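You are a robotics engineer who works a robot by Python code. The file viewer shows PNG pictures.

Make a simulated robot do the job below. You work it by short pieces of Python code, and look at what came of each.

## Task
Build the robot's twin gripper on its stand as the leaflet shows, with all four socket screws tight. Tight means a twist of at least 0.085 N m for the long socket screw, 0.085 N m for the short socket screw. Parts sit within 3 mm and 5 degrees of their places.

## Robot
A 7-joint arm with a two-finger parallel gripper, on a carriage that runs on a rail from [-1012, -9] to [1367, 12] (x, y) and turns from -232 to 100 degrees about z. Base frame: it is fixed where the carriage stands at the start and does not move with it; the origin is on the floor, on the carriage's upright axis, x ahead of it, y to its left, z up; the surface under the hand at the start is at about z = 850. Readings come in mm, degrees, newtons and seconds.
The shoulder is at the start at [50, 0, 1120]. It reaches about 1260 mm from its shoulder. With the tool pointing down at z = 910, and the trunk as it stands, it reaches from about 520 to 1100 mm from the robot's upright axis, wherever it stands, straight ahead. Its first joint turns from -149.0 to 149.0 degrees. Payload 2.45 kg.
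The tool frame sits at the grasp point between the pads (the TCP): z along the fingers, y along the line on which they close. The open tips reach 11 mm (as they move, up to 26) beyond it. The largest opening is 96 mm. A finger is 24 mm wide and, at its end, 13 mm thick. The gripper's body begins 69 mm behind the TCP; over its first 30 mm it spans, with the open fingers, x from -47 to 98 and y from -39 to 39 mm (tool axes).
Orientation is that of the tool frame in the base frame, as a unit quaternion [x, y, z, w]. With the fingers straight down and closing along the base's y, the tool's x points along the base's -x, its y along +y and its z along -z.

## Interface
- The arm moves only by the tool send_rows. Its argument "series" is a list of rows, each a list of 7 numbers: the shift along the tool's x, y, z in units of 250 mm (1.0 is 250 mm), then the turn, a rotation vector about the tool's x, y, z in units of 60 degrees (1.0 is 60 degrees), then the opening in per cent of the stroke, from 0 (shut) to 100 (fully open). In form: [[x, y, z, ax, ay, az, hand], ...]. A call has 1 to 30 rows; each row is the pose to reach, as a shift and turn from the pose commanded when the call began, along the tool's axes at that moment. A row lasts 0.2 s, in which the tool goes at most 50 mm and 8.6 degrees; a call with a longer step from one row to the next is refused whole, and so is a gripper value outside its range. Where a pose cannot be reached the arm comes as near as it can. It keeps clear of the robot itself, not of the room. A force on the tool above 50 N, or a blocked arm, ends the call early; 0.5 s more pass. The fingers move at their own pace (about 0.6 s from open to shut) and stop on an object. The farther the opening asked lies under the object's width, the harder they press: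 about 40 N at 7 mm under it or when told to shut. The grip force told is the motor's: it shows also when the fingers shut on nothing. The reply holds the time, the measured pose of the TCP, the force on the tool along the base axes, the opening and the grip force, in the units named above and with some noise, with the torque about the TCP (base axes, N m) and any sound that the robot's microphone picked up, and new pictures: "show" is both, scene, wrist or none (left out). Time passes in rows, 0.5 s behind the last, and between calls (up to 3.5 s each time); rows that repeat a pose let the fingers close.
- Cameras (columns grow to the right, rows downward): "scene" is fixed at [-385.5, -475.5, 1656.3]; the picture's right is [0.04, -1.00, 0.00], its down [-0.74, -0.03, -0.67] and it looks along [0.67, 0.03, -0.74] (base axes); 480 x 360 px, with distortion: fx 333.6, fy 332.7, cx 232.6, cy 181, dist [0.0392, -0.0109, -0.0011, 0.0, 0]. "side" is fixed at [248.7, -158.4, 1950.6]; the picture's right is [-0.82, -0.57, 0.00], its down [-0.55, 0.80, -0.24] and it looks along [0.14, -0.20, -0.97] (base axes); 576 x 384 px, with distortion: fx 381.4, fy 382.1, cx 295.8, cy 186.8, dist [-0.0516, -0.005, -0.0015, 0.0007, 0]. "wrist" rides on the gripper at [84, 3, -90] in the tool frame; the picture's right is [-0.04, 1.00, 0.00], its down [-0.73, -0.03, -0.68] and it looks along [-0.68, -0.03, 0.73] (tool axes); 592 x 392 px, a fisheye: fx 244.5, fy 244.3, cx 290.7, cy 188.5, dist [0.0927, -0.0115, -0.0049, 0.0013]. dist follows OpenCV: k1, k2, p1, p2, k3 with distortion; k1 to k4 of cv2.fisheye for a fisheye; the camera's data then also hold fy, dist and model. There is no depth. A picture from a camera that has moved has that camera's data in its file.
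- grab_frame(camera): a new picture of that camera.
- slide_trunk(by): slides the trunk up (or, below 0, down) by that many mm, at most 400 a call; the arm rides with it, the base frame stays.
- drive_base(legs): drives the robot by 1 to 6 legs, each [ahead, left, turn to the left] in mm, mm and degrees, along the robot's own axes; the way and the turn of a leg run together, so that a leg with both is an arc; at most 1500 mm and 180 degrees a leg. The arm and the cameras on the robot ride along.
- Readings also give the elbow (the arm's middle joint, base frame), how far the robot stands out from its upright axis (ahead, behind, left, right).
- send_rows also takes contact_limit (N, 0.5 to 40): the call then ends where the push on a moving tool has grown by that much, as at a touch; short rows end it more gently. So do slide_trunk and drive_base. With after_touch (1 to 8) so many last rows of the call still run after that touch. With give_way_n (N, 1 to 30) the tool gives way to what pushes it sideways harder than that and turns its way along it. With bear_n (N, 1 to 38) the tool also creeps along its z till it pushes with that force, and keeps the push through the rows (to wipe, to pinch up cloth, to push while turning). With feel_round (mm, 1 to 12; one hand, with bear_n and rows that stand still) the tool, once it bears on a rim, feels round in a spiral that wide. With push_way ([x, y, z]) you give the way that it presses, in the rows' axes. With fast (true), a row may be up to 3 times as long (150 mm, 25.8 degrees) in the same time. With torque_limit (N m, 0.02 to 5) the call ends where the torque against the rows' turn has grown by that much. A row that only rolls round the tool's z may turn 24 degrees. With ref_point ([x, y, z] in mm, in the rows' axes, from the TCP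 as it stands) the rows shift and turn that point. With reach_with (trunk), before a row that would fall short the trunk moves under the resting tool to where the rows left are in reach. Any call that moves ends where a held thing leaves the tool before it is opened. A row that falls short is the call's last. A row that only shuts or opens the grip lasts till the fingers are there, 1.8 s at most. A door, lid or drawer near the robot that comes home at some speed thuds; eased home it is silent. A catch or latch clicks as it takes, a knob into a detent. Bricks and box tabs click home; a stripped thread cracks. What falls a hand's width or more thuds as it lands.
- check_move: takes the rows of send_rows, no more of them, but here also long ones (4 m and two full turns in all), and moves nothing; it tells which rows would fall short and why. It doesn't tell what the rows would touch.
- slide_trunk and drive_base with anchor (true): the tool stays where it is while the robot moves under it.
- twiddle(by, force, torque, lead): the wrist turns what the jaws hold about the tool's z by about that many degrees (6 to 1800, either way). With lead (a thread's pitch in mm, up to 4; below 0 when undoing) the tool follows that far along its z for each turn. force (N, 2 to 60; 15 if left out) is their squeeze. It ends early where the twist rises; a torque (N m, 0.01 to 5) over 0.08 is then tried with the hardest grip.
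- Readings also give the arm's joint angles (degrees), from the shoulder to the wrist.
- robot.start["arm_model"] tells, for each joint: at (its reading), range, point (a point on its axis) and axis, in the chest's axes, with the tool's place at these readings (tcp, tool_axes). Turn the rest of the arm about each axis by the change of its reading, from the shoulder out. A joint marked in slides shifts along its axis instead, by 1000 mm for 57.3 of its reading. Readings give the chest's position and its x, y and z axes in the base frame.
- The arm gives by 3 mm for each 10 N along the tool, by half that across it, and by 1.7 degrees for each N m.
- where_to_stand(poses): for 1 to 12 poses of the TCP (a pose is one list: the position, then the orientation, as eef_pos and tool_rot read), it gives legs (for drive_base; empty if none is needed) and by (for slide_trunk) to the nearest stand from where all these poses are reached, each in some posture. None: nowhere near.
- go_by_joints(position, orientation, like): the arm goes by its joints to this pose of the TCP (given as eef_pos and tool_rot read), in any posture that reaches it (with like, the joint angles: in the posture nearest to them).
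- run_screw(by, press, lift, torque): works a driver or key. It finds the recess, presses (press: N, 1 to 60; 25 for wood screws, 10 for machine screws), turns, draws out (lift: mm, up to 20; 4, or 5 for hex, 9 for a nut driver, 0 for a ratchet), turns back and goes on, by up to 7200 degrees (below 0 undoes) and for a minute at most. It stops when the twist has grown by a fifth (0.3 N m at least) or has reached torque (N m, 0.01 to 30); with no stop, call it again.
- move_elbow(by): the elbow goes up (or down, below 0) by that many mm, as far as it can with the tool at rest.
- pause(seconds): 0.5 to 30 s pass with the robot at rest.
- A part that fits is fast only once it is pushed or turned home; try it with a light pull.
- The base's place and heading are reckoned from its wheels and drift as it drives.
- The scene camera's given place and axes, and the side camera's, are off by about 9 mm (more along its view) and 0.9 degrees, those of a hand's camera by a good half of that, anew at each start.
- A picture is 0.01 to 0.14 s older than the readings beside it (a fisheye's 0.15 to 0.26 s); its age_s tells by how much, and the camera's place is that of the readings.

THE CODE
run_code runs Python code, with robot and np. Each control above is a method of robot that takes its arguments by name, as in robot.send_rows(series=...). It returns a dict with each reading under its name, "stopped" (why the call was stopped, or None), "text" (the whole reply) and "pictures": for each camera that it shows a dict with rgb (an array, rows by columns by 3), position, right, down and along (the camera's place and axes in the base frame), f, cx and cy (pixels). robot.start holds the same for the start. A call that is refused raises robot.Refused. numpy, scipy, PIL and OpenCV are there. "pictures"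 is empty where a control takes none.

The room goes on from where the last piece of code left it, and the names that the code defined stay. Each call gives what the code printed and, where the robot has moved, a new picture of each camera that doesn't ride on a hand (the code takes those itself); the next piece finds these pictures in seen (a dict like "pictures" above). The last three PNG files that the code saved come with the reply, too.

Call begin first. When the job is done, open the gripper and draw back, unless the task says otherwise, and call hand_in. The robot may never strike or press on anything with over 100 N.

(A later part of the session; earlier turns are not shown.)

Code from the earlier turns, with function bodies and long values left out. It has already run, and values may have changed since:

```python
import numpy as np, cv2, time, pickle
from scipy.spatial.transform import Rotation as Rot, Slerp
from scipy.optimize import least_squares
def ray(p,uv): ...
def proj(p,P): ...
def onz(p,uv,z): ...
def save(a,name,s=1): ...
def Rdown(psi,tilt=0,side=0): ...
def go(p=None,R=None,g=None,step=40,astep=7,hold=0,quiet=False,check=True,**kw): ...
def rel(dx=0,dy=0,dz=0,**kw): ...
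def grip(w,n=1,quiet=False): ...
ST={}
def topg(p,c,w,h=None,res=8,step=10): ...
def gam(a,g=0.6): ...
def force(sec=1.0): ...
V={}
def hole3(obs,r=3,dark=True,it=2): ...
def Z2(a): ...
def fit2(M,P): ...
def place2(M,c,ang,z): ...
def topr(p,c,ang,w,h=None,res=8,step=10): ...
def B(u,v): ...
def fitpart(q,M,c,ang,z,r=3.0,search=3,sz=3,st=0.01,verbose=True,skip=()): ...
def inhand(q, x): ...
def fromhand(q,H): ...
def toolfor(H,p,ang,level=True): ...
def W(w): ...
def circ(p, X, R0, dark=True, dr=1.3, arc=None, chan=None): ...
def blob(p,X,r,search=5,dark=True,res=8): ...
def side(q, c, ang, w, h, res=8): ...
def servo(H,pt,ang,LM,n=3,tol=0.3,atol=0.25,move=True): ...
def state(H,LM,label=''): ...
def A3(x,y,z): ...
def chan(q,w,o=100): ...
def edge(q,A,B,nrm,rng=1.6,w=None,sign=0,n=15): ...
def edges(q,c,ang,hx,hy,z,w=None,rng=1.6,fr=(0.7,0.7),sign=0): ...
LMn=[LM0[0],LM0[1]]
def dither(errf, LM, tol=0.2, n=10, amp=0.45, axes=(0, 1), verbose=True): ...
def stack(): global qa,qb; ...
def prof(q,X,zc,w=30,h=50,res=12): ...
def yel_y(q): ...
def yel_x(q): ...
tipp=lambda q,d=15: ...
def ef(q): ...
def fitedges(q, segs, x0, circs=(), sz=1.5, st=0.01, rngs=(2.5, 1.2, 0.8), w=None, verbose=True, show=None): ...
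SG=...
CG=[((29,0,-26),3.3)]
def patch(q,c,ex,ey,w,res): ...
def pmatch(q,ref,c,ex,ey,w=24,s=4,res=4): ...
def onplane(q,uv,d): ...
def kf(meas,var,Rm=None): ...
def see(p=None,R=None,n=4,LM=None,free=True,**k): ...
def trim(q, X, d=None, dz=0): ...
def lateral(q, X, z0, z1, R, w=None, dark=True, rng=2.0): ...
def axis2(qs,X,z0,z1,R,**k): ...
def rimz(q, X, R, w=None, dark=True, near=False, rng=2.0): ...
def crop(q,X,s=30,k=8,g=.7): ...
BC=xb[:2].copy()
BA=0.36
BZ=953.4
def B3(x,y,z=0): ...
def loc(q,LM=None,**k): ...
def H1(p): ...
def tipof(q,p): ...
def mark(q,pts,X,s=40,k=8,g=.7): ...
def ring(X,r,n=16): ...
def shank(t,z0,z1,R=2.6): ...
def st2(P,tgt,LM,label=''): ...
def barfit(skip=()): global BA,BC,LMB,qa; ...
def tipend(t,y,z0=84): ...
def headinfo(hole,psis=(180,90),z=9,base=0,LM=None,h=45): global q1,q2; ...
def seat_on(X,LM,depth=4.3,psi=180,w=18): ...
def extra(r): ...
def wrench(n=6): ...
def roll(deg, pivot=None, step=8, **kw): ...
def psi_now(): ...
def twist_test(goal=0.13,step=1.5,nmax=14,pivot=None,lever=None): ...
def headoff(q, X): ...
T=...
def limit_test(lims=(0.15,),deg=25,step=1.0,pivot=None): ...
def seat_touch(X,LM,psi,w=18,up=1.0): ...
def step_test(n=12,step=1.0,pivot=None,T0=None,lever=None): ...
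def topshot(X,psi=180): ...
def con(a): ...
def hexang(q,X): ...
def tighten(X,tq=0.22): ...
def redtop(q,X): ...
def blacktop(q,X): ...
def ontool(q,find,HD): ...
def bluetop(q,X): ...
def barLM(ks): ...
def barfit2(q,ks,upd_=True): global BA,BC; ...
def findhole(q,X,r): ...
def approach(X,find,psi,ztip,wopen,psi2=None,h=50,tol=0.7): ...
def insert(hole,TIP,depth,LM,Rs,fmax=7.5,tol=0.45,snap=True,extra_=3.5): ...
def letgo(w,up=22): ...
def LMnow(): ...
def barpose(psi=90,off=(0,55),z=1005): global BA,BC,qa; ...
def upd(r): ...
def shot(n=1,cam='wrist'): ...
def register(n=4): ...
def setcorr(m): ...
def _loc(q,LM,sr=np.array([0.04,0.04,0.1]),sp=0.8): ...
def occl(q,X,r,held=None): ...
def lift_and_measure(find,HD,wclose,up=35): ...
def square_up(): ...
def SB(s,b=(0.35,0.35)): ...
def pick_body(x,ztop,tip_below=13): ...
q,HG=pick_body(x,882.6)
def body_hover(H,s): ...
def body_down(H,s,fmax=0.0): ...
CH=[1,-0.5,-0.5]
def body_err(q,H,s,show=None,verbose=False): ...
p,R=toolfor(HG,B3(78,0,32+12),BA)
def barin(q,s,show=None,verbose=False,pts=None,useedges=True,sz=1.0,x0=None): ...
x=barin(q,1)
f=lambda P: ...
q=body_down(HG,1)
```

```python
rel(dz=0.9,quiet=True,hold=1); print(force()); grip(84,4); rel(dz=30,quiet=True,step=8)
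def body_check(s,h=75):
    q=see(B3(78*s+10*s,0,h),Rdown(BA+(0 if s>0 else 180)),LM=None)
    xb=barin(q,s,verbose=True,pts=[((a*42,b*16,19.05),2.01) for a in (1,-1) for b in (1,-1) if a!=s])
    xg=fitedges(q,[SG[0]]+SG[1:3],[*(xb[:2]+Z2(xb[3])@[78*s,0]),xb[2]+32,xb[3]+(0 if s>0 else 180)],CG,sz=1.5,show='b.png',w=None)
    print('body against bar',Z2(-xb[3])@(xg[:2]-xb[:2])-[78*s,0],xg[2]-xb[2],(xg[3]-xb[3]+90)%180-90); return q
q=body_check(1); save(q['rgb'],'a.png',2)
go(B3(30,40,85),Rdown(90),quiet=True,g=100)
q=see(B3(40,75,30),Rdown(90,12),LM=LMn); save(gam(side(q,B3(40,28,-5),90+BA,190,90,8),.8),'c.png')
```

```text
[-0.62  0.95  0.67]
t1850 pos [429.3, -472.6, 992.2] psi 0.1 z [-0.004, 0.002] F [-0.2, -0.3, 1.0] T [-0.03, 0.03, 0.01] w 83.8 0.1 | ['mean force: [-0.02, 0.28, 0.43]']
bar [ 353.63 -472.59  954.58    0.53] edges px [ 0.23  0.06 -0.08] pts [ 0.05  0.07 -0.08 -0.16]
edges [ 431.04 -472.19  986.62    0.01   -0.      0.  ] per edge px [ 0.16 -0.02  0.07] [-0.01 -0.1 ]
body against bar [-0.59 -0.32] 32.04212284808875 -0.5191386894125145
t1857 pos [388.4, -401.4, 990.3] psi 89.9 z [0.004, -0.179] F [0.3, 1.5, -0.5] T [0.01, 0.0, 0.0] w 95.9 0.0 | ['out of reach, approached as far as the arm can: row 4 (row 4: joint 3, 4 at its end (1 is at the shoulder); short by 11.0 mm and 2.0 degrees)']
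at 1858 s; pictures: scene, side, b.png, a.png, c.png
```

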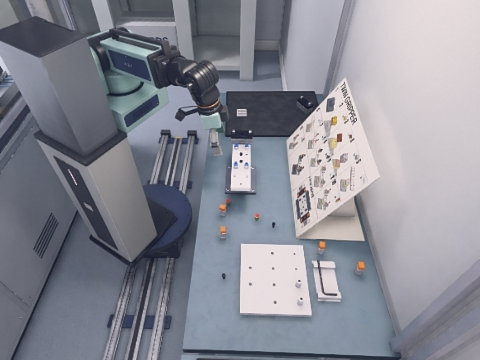

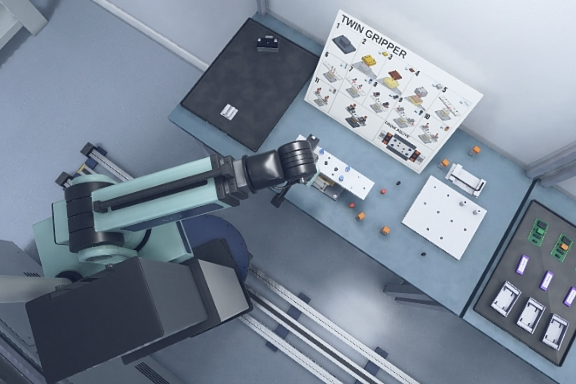

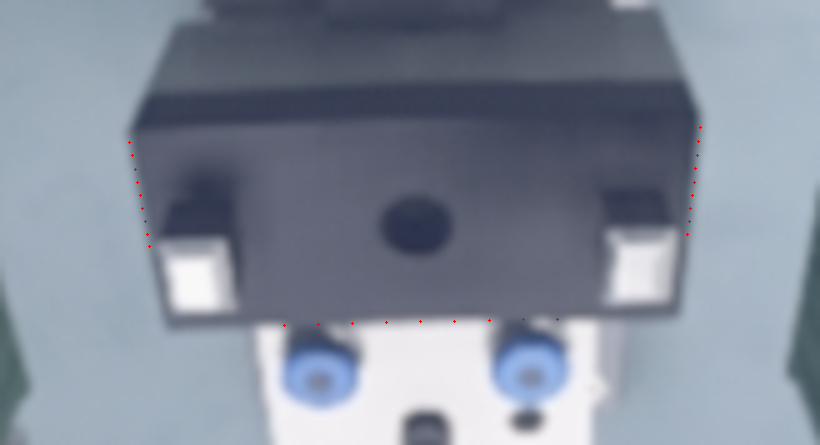

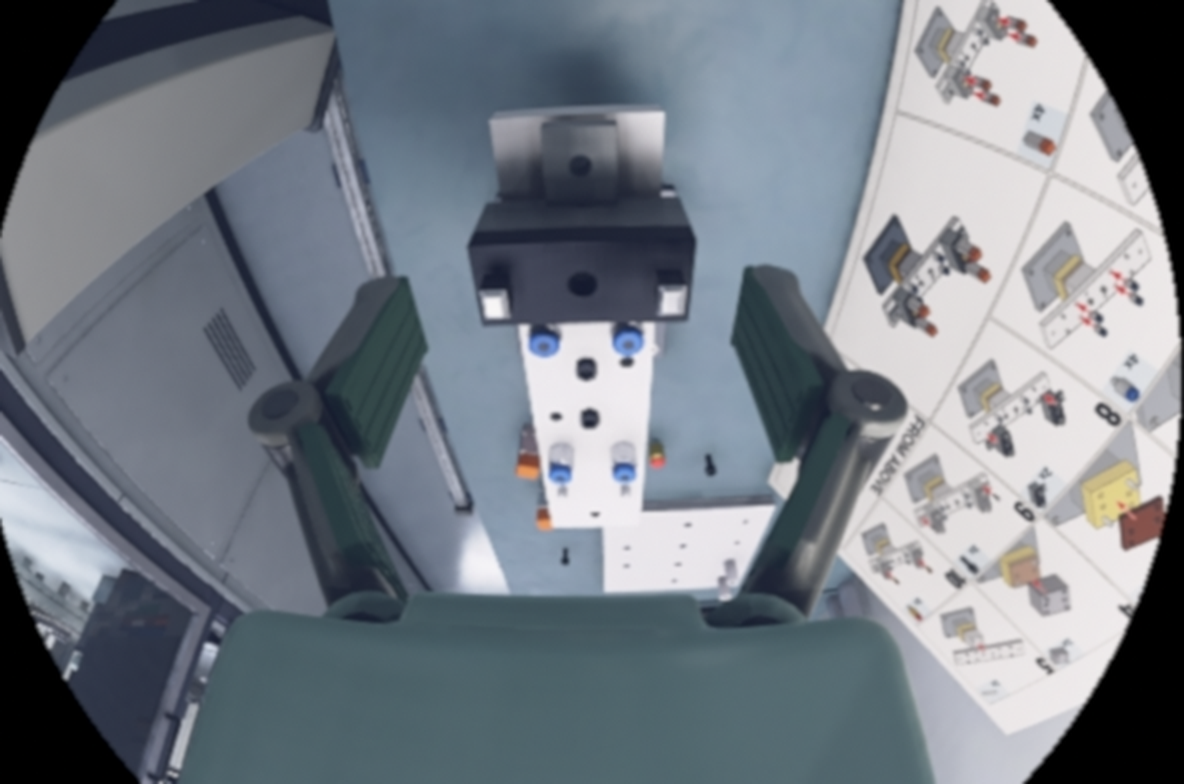

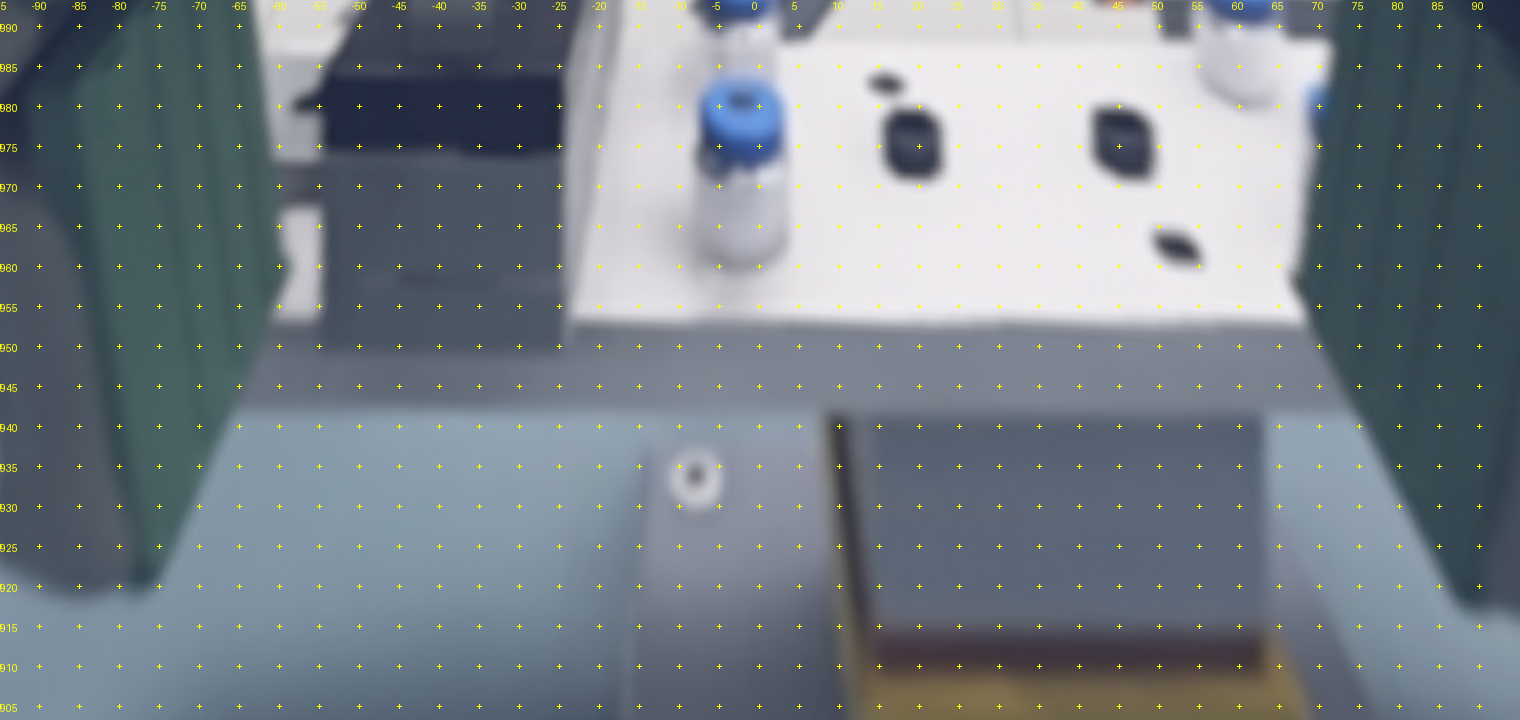

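```python
go([388,-430,1050],Rdown(90),quiet=True); go([600,-600,1050],Rdown(90),quiet=True)
q=see([755,-680,990],Rdown(90)); save(q['rgb'],'a.png',2); save(gam(topg(q,[760,-750,852],330,260,res=4,step=20),.8),'b.png')
print(onz(V['g2b'],T(330,682),860),onz(V['g2b'],T(384,670),886))
```

```text
Traceback (most recent call last):
  File "code103", line 4, in <module>
    print(onz(V['g2b'],T(330,682),860),onz(V['g2b'],T(384,670),886))
                       ~^^^^^^^^^
TypeError: 'numpy.ndarray' object is not callable
at 1864 s; pictures: scene, side, a.png, b.png
```

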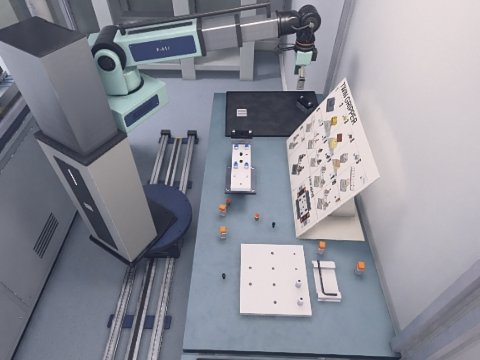

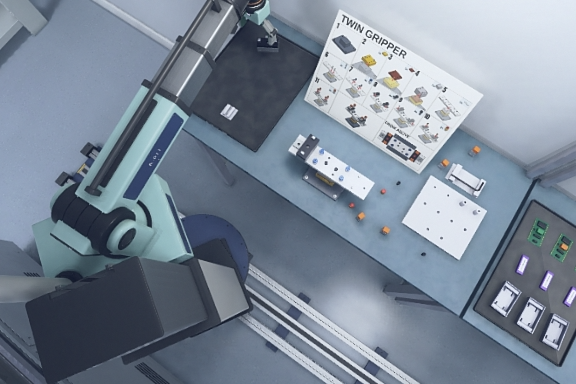

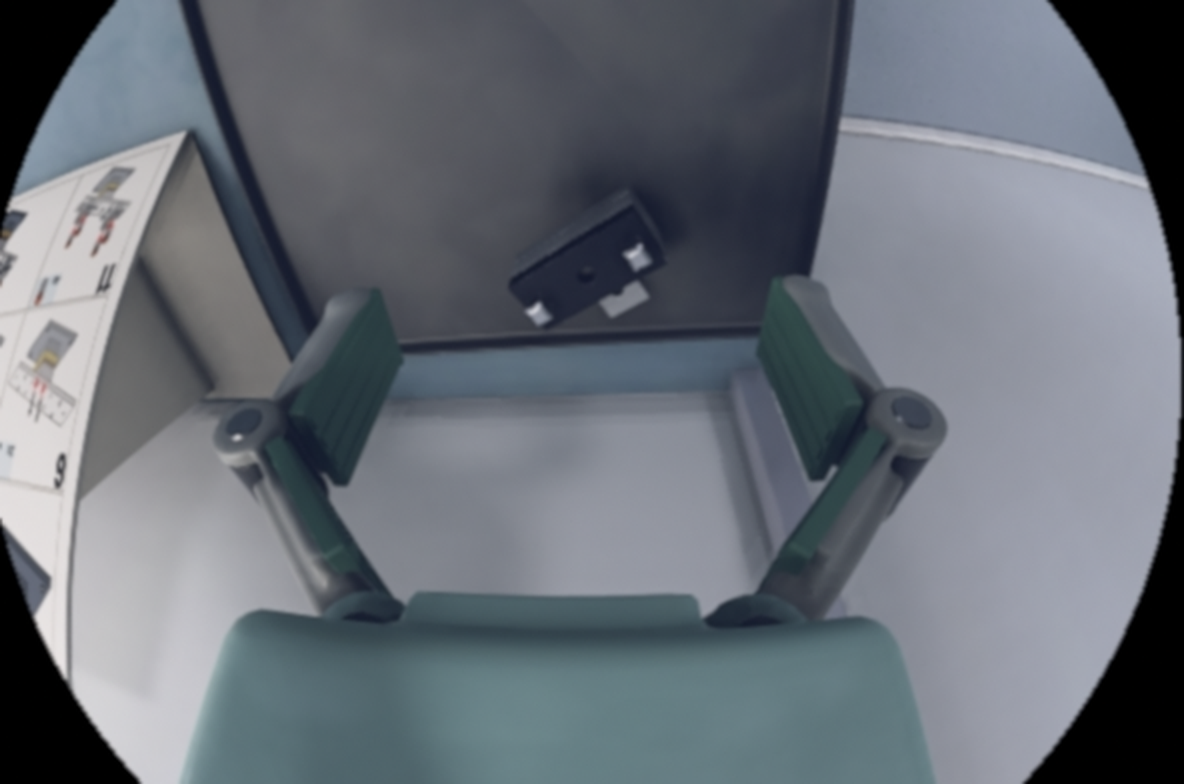

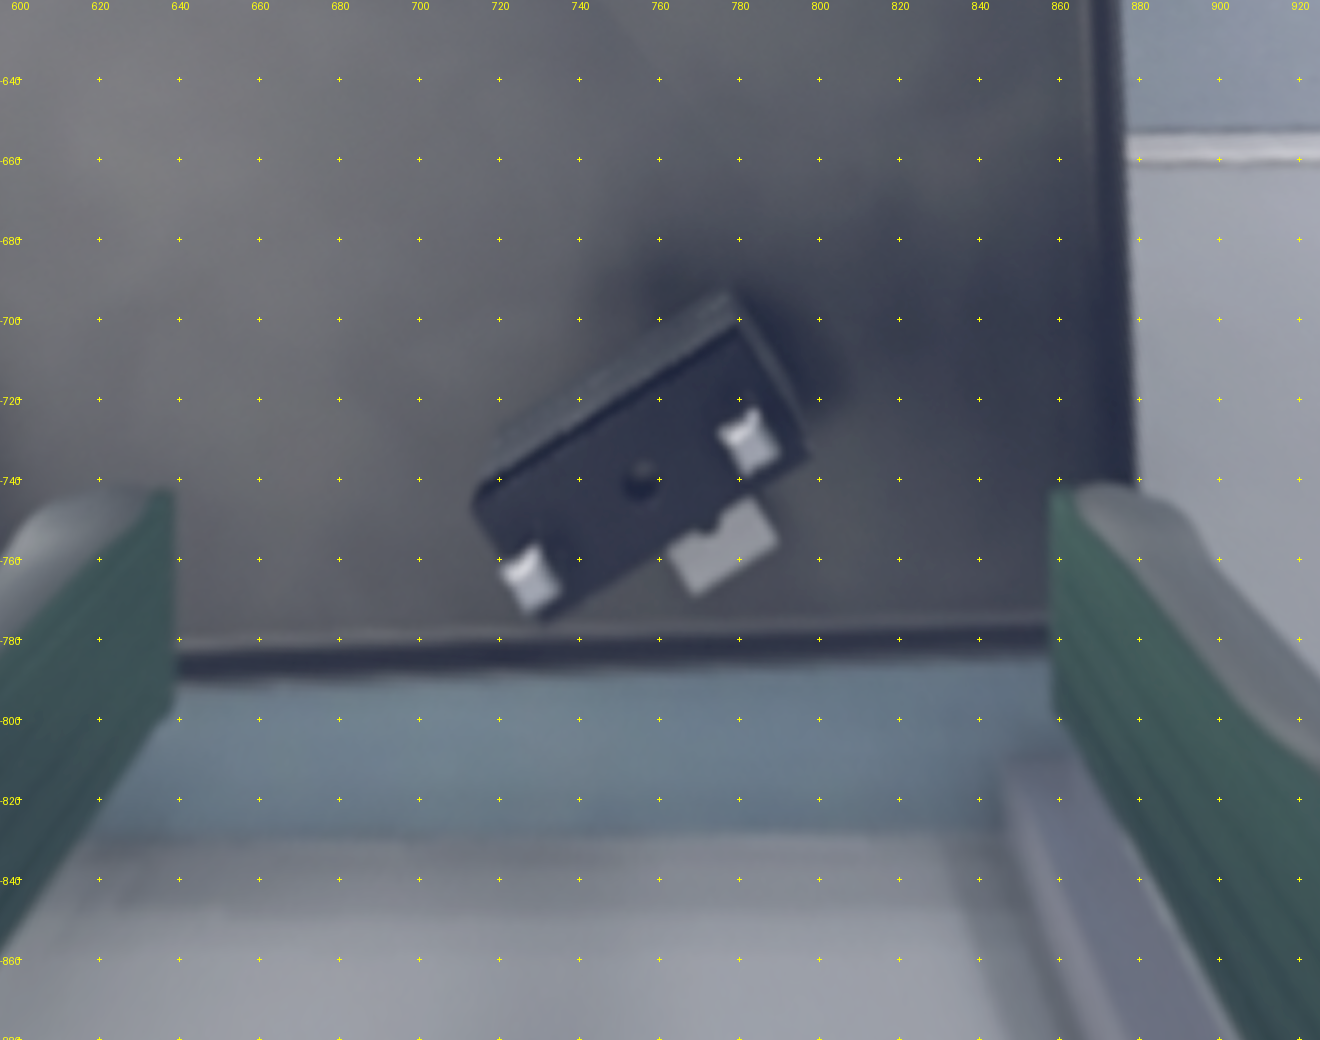

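```python
SG2=[((15,-18,0),(15,-13,0),(1,0,0),1),((15,13,0),(15,18,0),(1,0,0),1),((-13,34,0),(2,34,0),(0,1,0),1),((-13,-34,0),(2,-34,0),(0,-1,0),1),((-15,-30,-10),(-15,30,-10),(0,0,-1),1)]
q=see([754.8,-720.6,935],Rdown(121.7),g=W(80),n=8)
x=fitedges(q,SG2,[754.8,-720.6,885.4,-58.3],[((0,0,0),4.3)],show='b.png',sz=1)
save(gam(topr(q,x[:3],x[3],90,res=9,step=5),.6),'a.png')
```

```text
edges [ 756.6  -720.33  885.96  -56.08   -0.      0.  ] per edge px [ 0.49 -0.23 -0.07 -0.14 -0.12] [ 0.26 -1.9 ]
at 1866 s; pictures: scene, side, b.png, a.png
```

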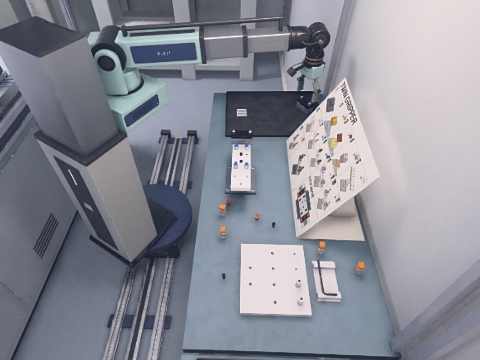

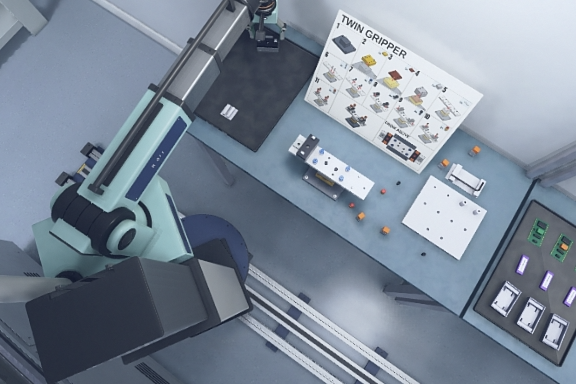

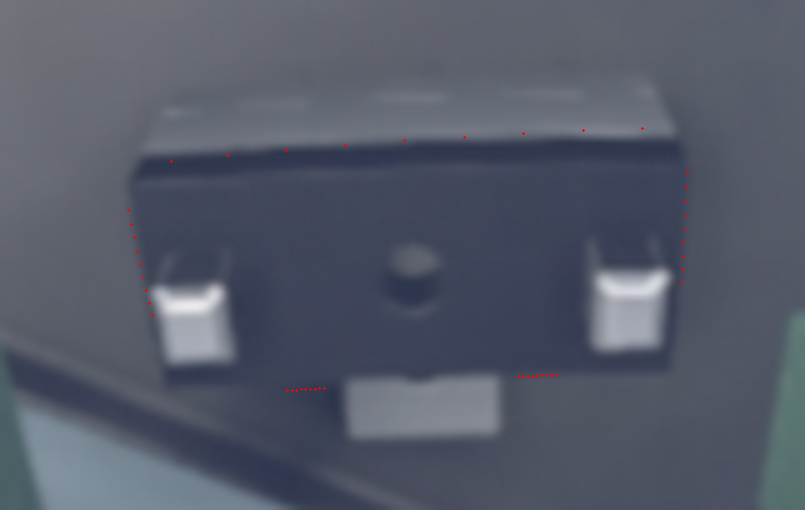

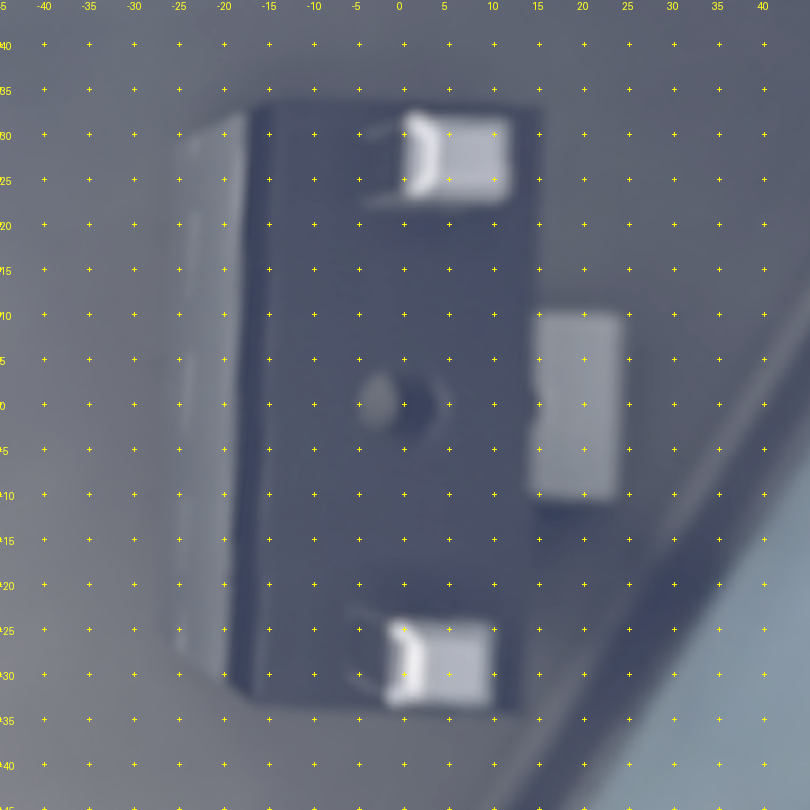

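```python
import inspect
import dis
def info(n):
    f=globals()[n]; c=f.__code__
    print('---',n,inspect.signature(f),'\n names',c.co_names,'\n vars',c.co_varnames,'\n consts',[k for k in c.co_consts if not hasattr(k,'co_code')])
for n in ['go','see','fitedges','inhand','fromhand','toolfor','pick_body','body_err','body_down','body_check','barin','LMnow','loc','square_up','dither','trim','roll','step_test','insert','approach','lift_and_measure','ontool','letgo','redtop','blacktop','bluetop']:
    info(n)
q=shot(3)
save(gam(q['rgb']),'a.png',2)
print(ST['p'],psi_now(),ST['g'])
```

```text
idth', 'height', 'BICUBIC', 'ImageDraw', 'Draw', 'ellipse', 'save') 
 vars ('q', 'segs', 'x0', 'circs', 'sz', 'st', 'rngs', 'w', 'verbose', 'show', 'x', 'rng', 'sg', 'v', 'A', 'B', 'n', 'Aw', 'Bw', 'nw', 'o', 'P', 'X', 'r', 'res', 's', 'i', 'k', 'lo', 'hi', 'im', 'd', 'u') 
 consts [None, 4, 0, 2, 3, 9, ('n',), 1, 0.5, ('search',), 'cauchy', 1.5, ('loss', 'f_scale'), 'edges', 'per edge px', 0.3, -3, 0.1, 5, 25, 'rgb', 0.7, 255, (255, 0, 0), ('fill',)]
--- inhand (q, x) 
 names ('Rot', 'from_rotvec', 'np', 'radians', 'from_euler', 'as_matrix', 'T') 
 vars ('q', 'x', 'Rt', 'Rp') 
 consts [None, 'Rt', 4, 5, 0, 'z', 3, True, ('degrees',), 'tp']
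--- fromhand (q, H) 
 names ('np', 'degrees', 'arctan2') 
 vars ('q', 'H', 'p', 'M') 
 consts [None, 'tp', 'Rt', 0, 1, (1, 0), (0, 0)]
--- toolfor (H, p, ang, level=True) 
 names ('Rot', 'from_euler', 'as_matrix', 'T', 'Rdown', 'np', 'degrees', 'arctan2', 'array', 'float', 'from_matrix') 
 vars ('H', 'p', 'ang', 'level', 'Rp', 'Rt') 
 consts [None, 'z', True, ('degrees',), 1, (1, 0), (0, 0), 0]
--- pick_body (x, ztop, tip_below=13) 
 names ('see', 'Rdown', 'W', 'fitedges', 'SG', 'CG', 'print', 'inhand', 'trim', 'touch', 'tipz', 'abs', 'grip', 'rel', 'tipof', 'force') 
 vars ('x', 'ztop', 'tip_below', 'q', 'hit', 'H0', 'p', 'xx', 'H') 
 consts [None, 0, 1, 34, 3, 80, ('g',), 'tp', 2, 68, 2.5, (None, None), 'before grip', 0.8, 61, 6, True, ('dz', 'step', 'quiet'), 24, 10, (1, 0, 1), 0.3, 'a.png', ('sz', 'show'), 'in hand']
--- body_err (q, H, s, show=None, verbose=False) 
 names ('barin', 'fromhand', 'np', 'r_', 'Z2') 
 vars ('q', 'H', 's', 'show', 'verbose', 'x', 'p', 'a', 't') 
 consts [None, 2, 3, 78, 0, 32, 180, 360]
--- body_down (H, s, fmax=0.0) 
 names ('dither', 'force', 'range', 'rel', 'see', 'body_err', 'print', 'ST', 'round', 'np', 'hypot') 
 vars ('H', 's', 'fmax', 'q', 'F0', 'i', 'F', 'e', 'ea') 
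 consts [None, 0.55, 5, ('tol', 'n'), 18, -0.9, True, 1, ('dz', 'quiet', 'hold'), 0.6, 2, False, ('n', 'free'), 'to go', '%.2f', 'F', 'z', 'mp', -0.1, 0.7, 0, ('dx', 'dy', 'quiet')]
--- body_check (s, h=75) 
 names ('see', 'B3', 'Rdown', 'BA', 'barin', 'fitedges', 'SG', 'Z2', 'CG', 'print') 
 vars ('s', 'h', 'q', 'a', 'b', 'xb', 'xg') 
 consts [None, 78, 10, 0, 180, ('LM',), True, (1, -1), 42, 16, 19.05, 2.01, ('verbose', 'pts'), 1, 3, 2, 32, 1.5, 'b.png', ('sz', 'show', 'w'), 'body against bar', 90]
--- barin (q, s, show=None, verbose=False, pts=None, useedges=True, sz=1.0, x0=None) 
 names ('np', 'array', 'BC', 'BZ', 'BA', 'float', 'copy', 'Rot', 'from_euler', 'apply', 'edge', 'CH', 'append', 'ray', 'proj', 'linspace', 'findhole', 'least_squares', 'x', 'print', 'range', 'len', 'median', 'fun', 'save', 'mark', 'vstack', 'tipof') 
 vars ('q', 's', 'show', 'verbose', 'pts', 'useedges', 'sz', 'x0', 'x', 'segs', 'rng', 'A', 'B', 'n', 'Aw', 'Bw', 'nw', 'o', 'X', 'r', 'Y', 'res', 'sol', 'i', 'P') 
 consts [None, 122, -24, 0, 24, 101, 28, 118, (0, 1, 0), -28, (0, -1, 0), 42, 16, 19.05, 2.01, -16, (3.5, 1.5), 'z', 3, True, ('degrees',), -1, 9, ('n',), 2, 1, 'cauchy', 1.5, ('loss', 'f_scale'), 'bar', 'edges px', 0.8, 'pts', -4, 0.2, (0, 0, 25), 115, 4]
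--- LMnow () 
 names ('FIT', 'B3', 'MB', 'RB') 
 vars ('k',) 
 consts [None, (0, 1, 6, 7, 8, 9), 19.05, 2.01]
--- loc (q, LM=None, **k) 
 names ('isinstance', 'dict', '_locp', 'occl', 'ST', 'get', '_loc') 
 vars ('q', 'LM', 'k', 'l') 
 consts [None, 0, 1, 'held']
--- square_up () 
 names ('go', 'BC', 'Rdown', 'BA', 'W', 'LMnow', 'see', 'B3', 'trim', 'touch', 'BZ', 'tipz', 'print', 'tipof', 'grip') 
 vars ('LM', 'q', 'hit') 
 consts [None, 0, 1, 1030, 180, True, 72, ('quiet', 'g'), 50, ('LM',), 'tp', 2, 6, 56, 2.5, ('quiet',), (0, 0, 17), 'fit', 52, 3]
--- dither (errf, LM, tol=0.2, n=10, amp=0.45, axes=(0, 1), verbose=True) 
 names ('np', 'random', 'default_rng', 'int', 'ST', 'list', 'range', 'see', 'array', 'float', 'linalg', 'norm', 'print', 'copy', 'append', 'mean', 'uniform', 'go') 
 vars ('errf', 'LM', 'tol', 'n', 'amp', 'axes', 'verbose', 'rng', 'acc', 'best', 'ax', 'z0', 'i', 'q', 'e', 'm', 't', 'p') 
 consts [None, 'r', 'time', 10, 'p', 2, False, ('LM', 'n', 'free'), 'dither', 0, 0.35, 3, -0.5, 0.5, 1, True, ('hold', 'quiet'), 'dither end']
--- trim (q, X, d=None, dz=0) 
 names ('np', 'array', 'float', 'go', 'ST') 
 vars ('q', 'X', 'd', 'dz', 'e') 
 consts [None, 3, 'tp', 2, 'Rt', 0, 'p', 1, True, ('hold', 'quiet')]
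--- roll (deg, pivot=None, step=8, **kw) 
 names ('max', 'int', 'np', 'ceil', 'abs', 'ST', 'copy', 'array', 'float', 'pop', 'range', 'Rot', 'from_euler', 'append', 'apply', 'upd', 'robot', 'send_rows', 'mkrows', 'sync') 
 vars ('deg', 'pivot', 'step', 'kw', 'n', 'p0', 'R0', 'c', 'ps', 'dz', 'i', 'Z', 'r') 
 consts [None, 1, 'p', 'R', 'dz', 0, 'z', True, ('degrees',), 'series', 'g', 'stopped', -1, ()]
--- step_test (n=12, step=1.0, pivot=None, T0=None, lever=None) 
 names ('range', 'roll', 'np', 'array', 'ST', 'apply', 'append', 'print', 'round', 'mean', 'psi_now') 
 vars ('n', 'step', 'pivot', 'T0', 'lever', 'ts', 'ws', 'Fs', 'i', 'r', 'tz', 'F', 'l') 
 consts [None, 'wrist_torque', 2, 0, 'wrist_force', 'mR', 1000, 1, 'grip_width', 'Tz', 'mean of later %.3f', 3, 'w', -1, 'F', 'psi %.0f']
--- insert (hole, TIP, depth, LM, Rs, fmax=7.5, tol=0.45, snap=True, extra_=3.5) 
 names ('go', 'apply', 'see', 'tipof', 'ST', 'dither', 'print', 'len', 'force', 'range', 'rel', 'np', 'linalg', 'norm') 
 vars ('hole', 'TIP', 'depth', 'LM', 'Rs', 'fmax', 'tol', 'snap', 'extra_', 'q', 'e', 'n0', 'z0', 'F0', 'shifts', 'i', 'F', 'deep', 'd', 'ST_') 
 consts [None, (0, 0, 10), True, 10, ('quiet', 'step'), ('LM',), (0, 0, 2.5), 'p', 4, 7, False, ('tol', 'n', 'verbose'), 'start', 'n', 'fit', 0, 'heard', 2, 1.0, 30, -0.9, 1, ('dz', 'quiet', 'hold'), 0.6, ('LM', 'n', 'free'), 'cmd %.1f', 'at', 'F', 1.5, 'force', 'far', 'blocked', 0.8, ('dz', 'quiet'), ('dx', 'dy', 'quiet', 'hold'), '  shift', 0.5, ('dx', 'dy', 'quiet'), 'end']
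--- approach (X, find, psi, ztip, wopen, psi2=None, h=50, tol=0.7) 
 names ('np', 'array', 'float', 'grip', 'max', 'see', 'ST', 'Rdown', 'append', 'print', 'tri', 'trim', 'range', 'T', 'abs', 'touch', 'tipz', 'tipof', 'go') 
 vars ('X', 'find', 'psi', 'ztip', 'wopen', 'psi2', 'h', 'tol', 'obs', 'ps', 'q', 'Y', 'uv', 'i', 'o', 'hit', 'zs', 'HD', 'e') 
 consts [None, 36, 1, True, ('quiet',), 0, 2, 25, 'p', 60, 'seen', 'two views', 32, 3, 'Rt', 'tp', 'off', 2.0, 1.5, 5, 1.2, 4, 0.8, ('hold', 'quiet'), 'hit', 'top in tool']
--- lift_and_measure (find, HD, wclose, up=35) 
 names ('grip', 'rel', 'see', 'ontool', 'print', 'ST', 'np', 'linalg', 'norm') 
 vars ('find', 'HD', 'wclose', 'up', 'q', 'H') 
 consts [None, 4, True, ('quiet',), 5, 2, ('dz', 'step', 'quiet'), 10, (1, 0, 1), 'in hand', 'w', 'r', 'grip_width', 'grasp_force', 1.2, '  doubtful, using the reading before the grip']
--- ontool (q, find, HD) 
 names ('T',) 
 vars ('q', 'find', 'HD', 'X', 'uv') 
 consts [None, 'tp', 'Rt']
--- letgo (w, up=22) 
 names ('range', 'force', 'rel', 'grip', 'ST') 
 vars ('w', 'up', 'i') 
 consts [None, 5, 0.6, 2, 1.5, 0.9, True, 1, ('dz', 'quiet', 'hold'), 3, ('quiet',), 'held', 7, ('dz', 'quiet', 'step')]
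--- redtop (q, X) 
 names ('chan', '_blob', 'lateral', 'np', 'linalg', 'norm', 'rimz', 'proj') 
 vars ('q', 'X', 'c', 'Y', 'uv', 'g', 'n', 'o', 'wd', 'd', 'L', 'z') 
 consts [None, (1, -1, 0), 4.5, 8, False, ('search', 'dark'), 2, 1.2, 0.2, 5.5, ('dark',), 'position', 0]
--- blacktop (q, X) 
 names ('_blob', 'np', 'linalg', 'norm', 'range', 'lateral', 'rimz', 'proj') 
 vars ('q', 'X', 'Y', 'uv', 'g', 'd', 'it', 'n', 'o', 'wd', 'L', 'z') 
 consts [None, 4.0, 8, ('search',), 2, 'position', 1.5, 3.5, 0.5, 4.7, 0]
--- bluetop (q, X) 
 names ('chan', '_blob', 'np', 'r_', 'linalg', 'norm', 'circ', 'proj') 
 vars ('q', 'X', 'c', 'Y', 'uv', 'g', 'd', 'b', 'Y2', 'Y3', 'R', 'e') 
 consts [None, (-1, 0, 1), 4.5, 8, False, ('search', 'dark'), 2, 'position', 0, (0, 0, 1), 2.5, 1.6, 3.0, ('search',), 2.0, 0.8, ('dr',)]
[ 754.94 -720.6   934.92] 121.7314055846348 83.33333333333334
at 1866 s; pictures: a.png
```

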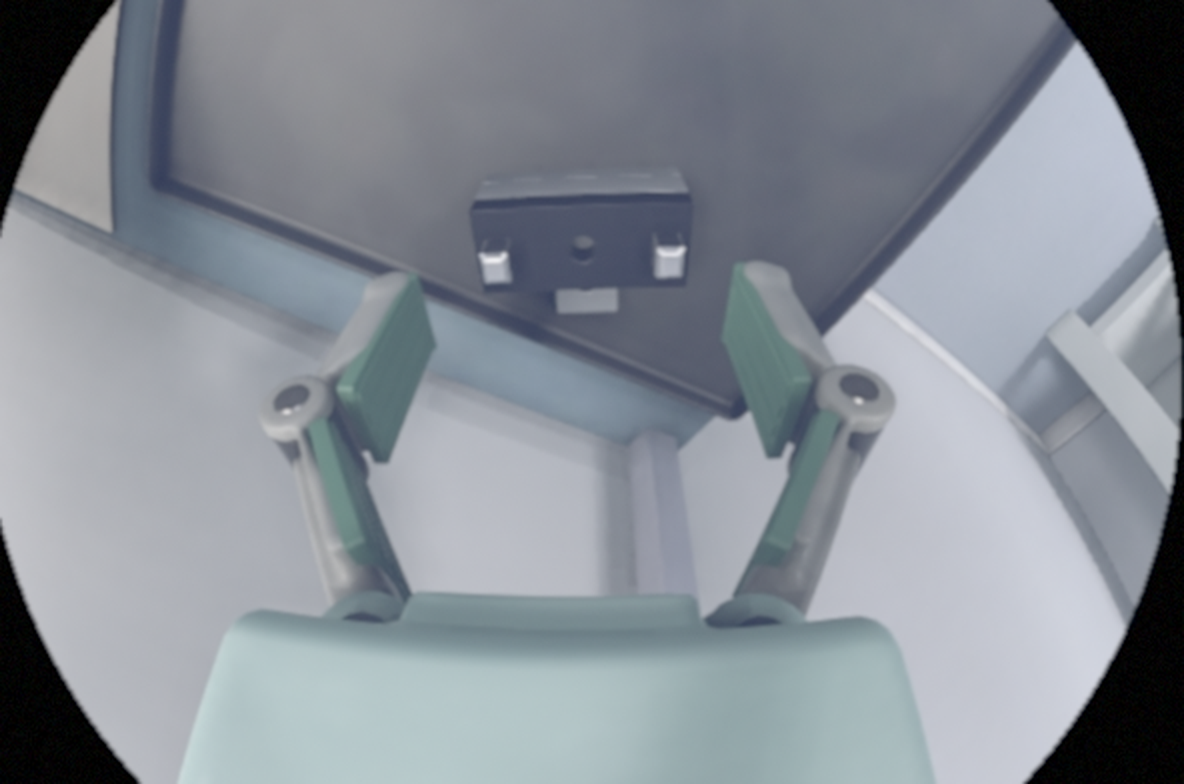

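```python
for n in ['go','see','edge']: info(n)
print(CH if 'CH' in globals() else None, Z2)
q=see(n=4)
SG3=[((15,-10,0),(15,10,0),(1,0,0),1),
     ((-15,-28,0),(-15,28,0),(-1,0,0),1),
     ((-13,34,0),(2,34,0),(0,1,0),1),((-13,-34,0),(2,-34,0),(0,-1,0),1),
     ((42,-10,-26),(42,10,-26),(1,0,0),-1),
     ((36,12,-26),(41,12,-26),(0,1,0),-1),((36,-12,-26),(41,-12,-26),(0,-1,0),-1)]
x2=fitedges(q,SG3,[756,-720.3,885.7,-58,0,0],sz=1.0,show='a.png')
print(x2)
save(crop(q,np.array([756,-720.3,885.7]),70,7),'b.png')
```

```text
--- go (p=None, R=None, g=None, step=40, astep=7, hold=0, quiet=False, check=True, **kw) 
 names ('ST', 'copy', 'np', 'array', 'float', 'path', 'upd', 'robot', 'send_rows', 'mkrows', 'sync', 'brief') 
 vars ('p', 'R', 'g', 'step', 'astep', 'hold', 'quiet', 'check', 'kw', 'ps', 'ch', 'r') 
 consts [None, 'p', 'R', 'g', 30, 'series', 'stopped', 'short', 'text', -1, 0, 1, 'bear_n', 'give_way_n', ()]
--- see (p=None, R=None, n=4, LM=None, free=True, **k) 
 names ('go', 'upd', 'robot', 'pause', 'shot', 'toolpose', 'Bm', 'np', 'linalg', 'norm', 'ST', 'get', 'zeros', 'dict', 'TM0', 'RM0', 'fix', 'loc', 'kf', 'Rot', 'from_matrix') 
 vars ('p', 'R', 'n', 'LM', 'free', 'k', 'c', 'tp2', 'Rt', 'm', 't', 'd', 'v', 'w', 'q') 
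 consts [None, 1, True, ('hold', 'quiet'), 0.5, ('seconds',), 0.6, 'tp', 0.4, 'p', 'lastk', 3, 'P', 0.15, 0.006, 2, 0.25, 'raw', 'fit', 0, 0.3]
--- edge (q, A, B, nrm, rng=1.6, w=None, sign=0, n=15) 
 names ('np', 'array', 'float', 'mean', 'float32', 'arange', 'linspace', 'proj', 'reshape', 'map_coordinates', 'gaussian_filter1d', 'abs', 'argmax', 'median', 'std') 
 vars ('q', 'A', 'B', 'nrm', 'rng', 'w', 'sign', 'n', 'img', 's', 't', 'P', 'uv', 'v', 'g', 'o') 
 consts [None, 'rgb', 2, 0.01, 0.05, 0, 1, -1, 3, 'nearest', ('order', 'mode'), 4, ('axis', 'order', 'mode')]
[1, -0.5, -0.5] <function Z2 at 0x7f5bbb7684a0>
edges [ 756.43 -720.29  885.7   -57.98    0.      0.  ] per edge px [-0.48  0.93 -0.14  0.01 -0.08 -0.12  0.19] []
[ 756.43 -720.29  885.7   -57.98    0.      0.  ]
at 1867 s; pictures: scene, side, a.png, b.png
```

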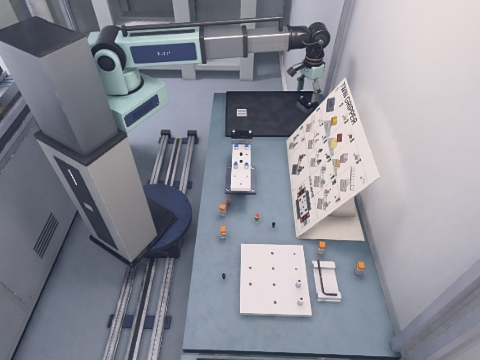

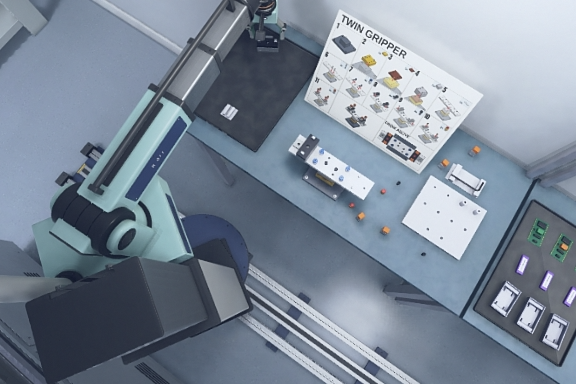

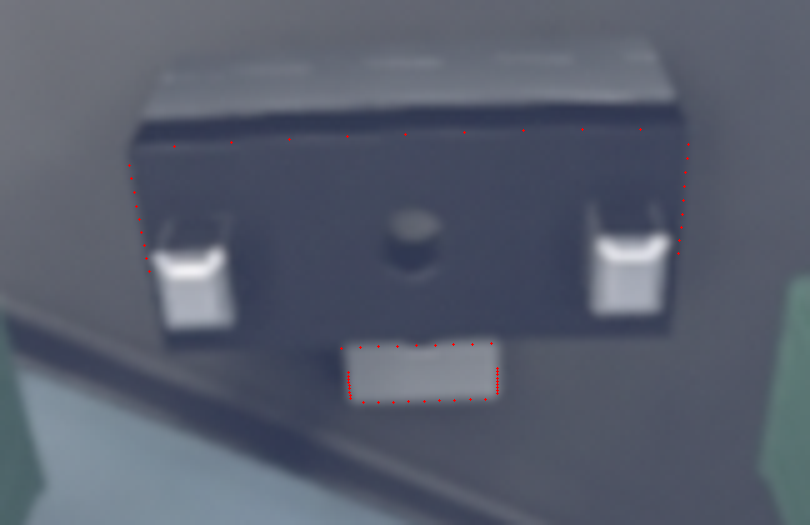

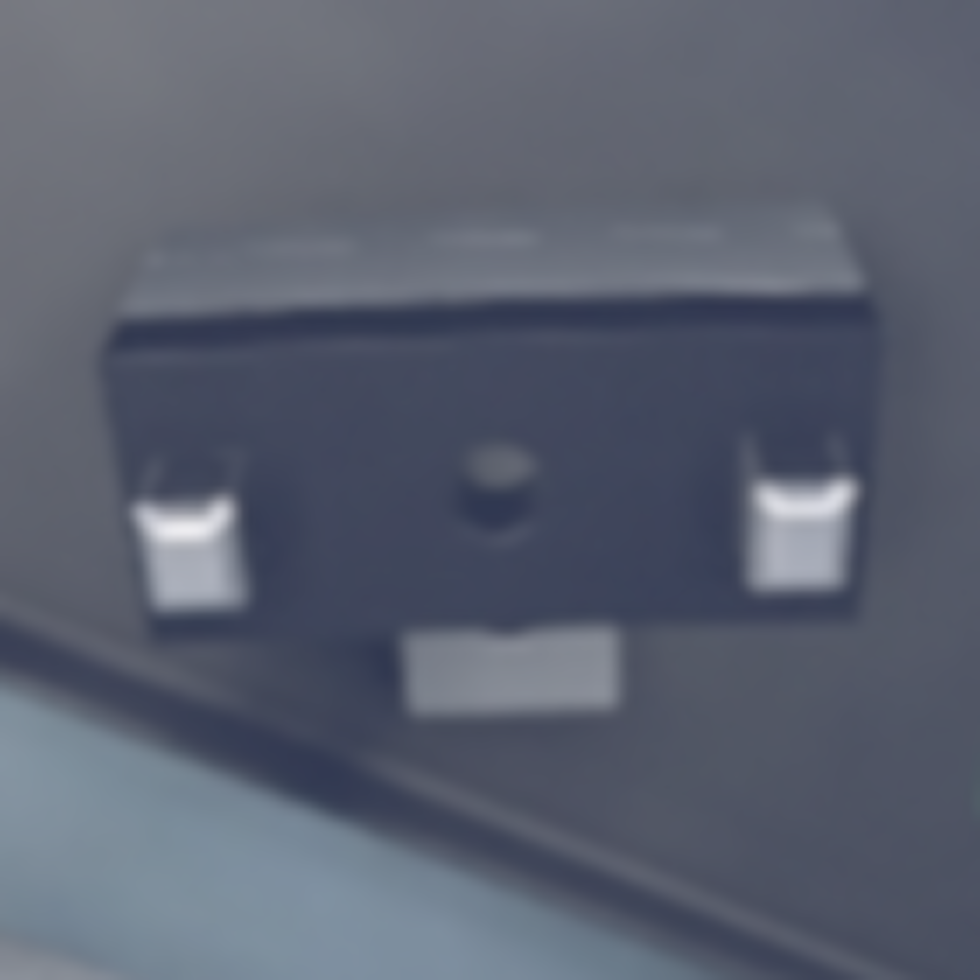

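```python
SG3=[((15,-10,0),(15,10,0),(1,0,0),1),
     ((-15,-28,0),(-15,28,0),(-1,0,0),-1),
     ((-13,34,0),(2,34,0),(0,1,0),1),((-13,-34,0),(2,-34,0),(0,-1,0),1),
     ((42,-10,-26),(42,10,-26),(1,0,0),-1),
     ((36,12,-26),(41,12,-26),(0,1,0),-1),((36,-12,-26),(41,-12,-26),(0,-1,0),-1)]
x2=fitedges(q,SG3,[756.4,-720.3,885.7,-58,0,0],sz=1.0,show='a.png')
def bw(x,P): return x[:3]+Rot.from_euler('z',x[3],degrees=True).apply(np.array(P,float))
def bn(x,n): return Rot.from_euler('z',x[3],degrees=True).apply(np.array(n,float))
for z in (-6,-8,-10):
    print(z, edge(q,bw(x2,(-15,-25,z)),bw(x2,(-15,25,z)),bn(x2,(0,0,-1)),rng=4,sign=1))
for s in (1,-1):
    for zt in (9.5,):
        print('peg',s,'far',edge(q,bw(x2,(5.5,s*26.5-3,zt)),bw(x2,(5.5,s*26.5+3,zt)),bn(x2,(1,0,0)),rng=4,sign=-1),
          'near',edge(q,bw(x2,(-5.5,s*26.5-2,zt)),bw(x2,(-5.5,s*26.5+2,zt)),bn(x2,(-1,0,0)),rng=4,sign=-1),
          'out',edge(q,bw(x2,(-2,s*31,zt)),bw(x2,(3,s*31,zt)),bn(x2,(0,s,0)),rng=3,sign=-1),
          'in',edge(q,bw(x2,(-2,s*22,zt)),bw(x2,(3,s*22,zt)),bn(x2,(0,-s,0)),rng=3,sign=-1))
print(q['tp'],q['position'])
```

```text
edges [ 756.1  -719.75  886.17  -58.     -0.     -0.  ] per edge px [-0.13 -0.07  0.09 -0.16  0.2  -0.18  0.12] []
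-6 (np.float64(1.9499999999999789), np.float64(0.2580697580112779), array([2.  , 2.2 , 2.45, 2.1 , 1.95, 1.7 , 1.8 , 2.4 , 2.25, 1.9 , 1.75, 1.8 , 2.4 , 1.95, 1.65]))
-8 (np.float64(-0.05000000000001403), np.float64(0.25806975801127785), array([-0.  ,  0.2 ,  0.45,  0.1 , -0.05, -0.3 , -0.2 ,  0.4 ,  0.25, -0.1 , -0.25, -0.2 ,  0.4 , -0.05, -0.35]))
-10 (np.float64(-2.050000000000007), np.float64(0.2580697580112779), array([-2.  , -1.8 , -1.55, -1.9 , -2.05, -2.3 , -2.2 , -1.6 , -1.75, -2.1 , -2.25, -2.2 , -1.6 , -2.05, -2.35]))
peg 1 far (np.float64(-0.2000000000000135), np.float64(0.04027681991198176), array([-0.15, -0.2 , -0.2 , -0.25, -0.2 , -0.15, -0.2 , -0.25, -0.2 , -0.25, -0.25, -0.25, -0.25, -0.15, -0.15])) near (np.float64(-1.9500000000000073), np.float64(0.5548172872416829), array([-1.05, -1.9 , -2.  , -2.05, -2.05, -2.  , -2.  , -2.  , -1.95, -1.95, -1.9 , -1.05, -0.8 , -0.65, -0.6 ])) out (np.float64(-0.750000000000008), np.float64(0.18421002506197404), array([-1.  , -0.9 , -0.8 , -0.75, -0.7 , -0.7 , -0.7 , -0.7 , -0.65, -0.65, -0.7 , -0.75, -1.2 , -1.15, -1.1 ])) in (np.float64(0.09999999999998899), np.float64(0.44327067226344613), array([-1.1 , -1.15,  0.15,  0.1 ,  0.05,  0.05,  0.1 ,  0.1 ,  0.1 ,  0.15,  0.15,  0.25,  0.3 ,  0.3 ,  0.25]))
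peg -1 far (np.float64(-0.15000000000001368), np.float64(0.06633249580710777), array([-0.  , -0.05, -0.1 , -0.15, -0.15, -0.15, -0.2 , -0.2 , -0.2 , -0.2 , -0.25, -0.25, -0.2 , -0.15, -0.15])) near (np.float64(-2.1000000000000068), np.float64(0.48595838870787483), array([-0.65, -0.65, -2.05, -2.05, -2.05, -2.05, -2.1 , -2.1 , -2.1 , -2.1 , -2.1 , -2.1 , -2.1 , -2.1 , -2.  ])) out (np.float64(-0.9500000000000073), np.float64(0.10306416555826835), array([-1.2 , -1.1 , -1.05, -0.95, -0.95, -0.95, -0.95, -0.95, -0.95, -0.9 , -0.85, -0.85, -0.8 , -0.85, -0.85])) in (np.float64(0.09999999999998899), np.float64(0.5175154318686742), array([-1.3 , -1.55,  0.1 ,  0.1 ,  0.1 ,  0.1 ,  0.05,  0.05,  0.05,  0.05,  0.05,  0.1 ,  0.15,  0.15,  0.1 ]))
[ 755.01 -720.56  934.93] [ 721.96 -656.76 1024.61]
at 1867 s; pictures: a.png
```

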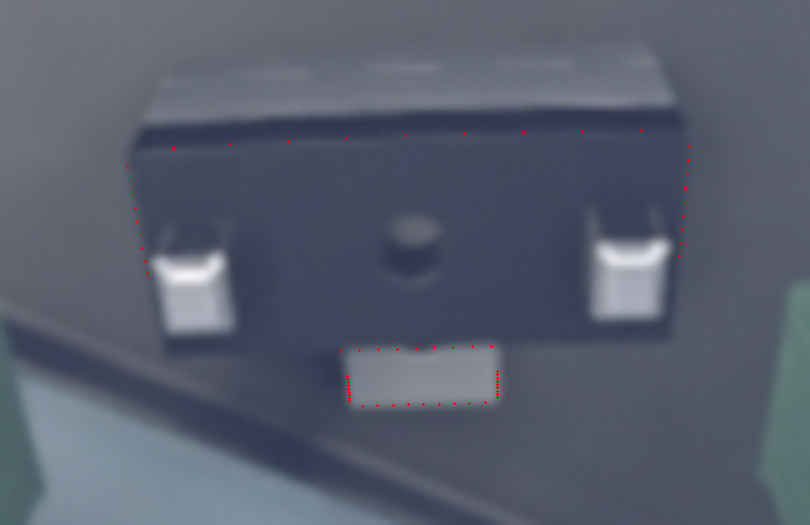

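```python
SG3=[((15,-10,0),(15,10,0),(1,0,0),1),
     ((-15,-28,0),(-15,28,0),(-1,0,0),-1),
     ((-15,-28,-8),(-15,28,-8),(0,0,-1),1),
     ((-13,34,0),(-3,34,0),(0,1,0),1),((-13,-34,0),(-3,-34,0),(0,-1,0),1),
     ((5,23.5,10),(5,28.5,10),(1,0,0),-1),((5,-23.5,10),(5,-28.5,10),(1,0,0),-1),
     ((-1,22,10),(3,22,10),(0,-1,0),-1),((-1,-22,10),(3,-22,10),(0,1,0),-1)]
x2=fitedges(q,SG3,x2,sz=1.0)
psi=x2[3]+180
q=see([x2[0],x2[1],x2[2]+32],Rdown(psi),g=W(80))
x2=fitedges(q,SG3,x2,sz=1.0)
trim(q,x2[:3])
q=see(n=3)
x2=fitedges(q,SG3,x2,sz=1.0,show='a.png')
print(inhand(q,x2)[0], q['tp'])
```

```text
edges [ 756.24 -719.97  885.63  -58.02    0.     -0.  ] per edge px [-0.07 -0.16 -0.06 -0.08 -0.01  0.06 -0.13  0.24 -0.09] []
edges [ 756.17 -720.19  885.54  -57.53    0.     -0.  ] per edge px [ 0.09 -0.13 -0.18 -0.14  0.    0.03 -0.22  0.32 -0.18] []
edges [ 755.6  -720.21  886.2   -57.81    0.     -0.  ] per edge px [-0.01 -0.25 -0.21 -0.31 -0.    0.21 -0.27  0.56 -0.17] []
[ 0.15 -0.9  32.32] [ 756.45 -719.86  918.52]
at 1869 s; pictures: scene, side, a.png
```

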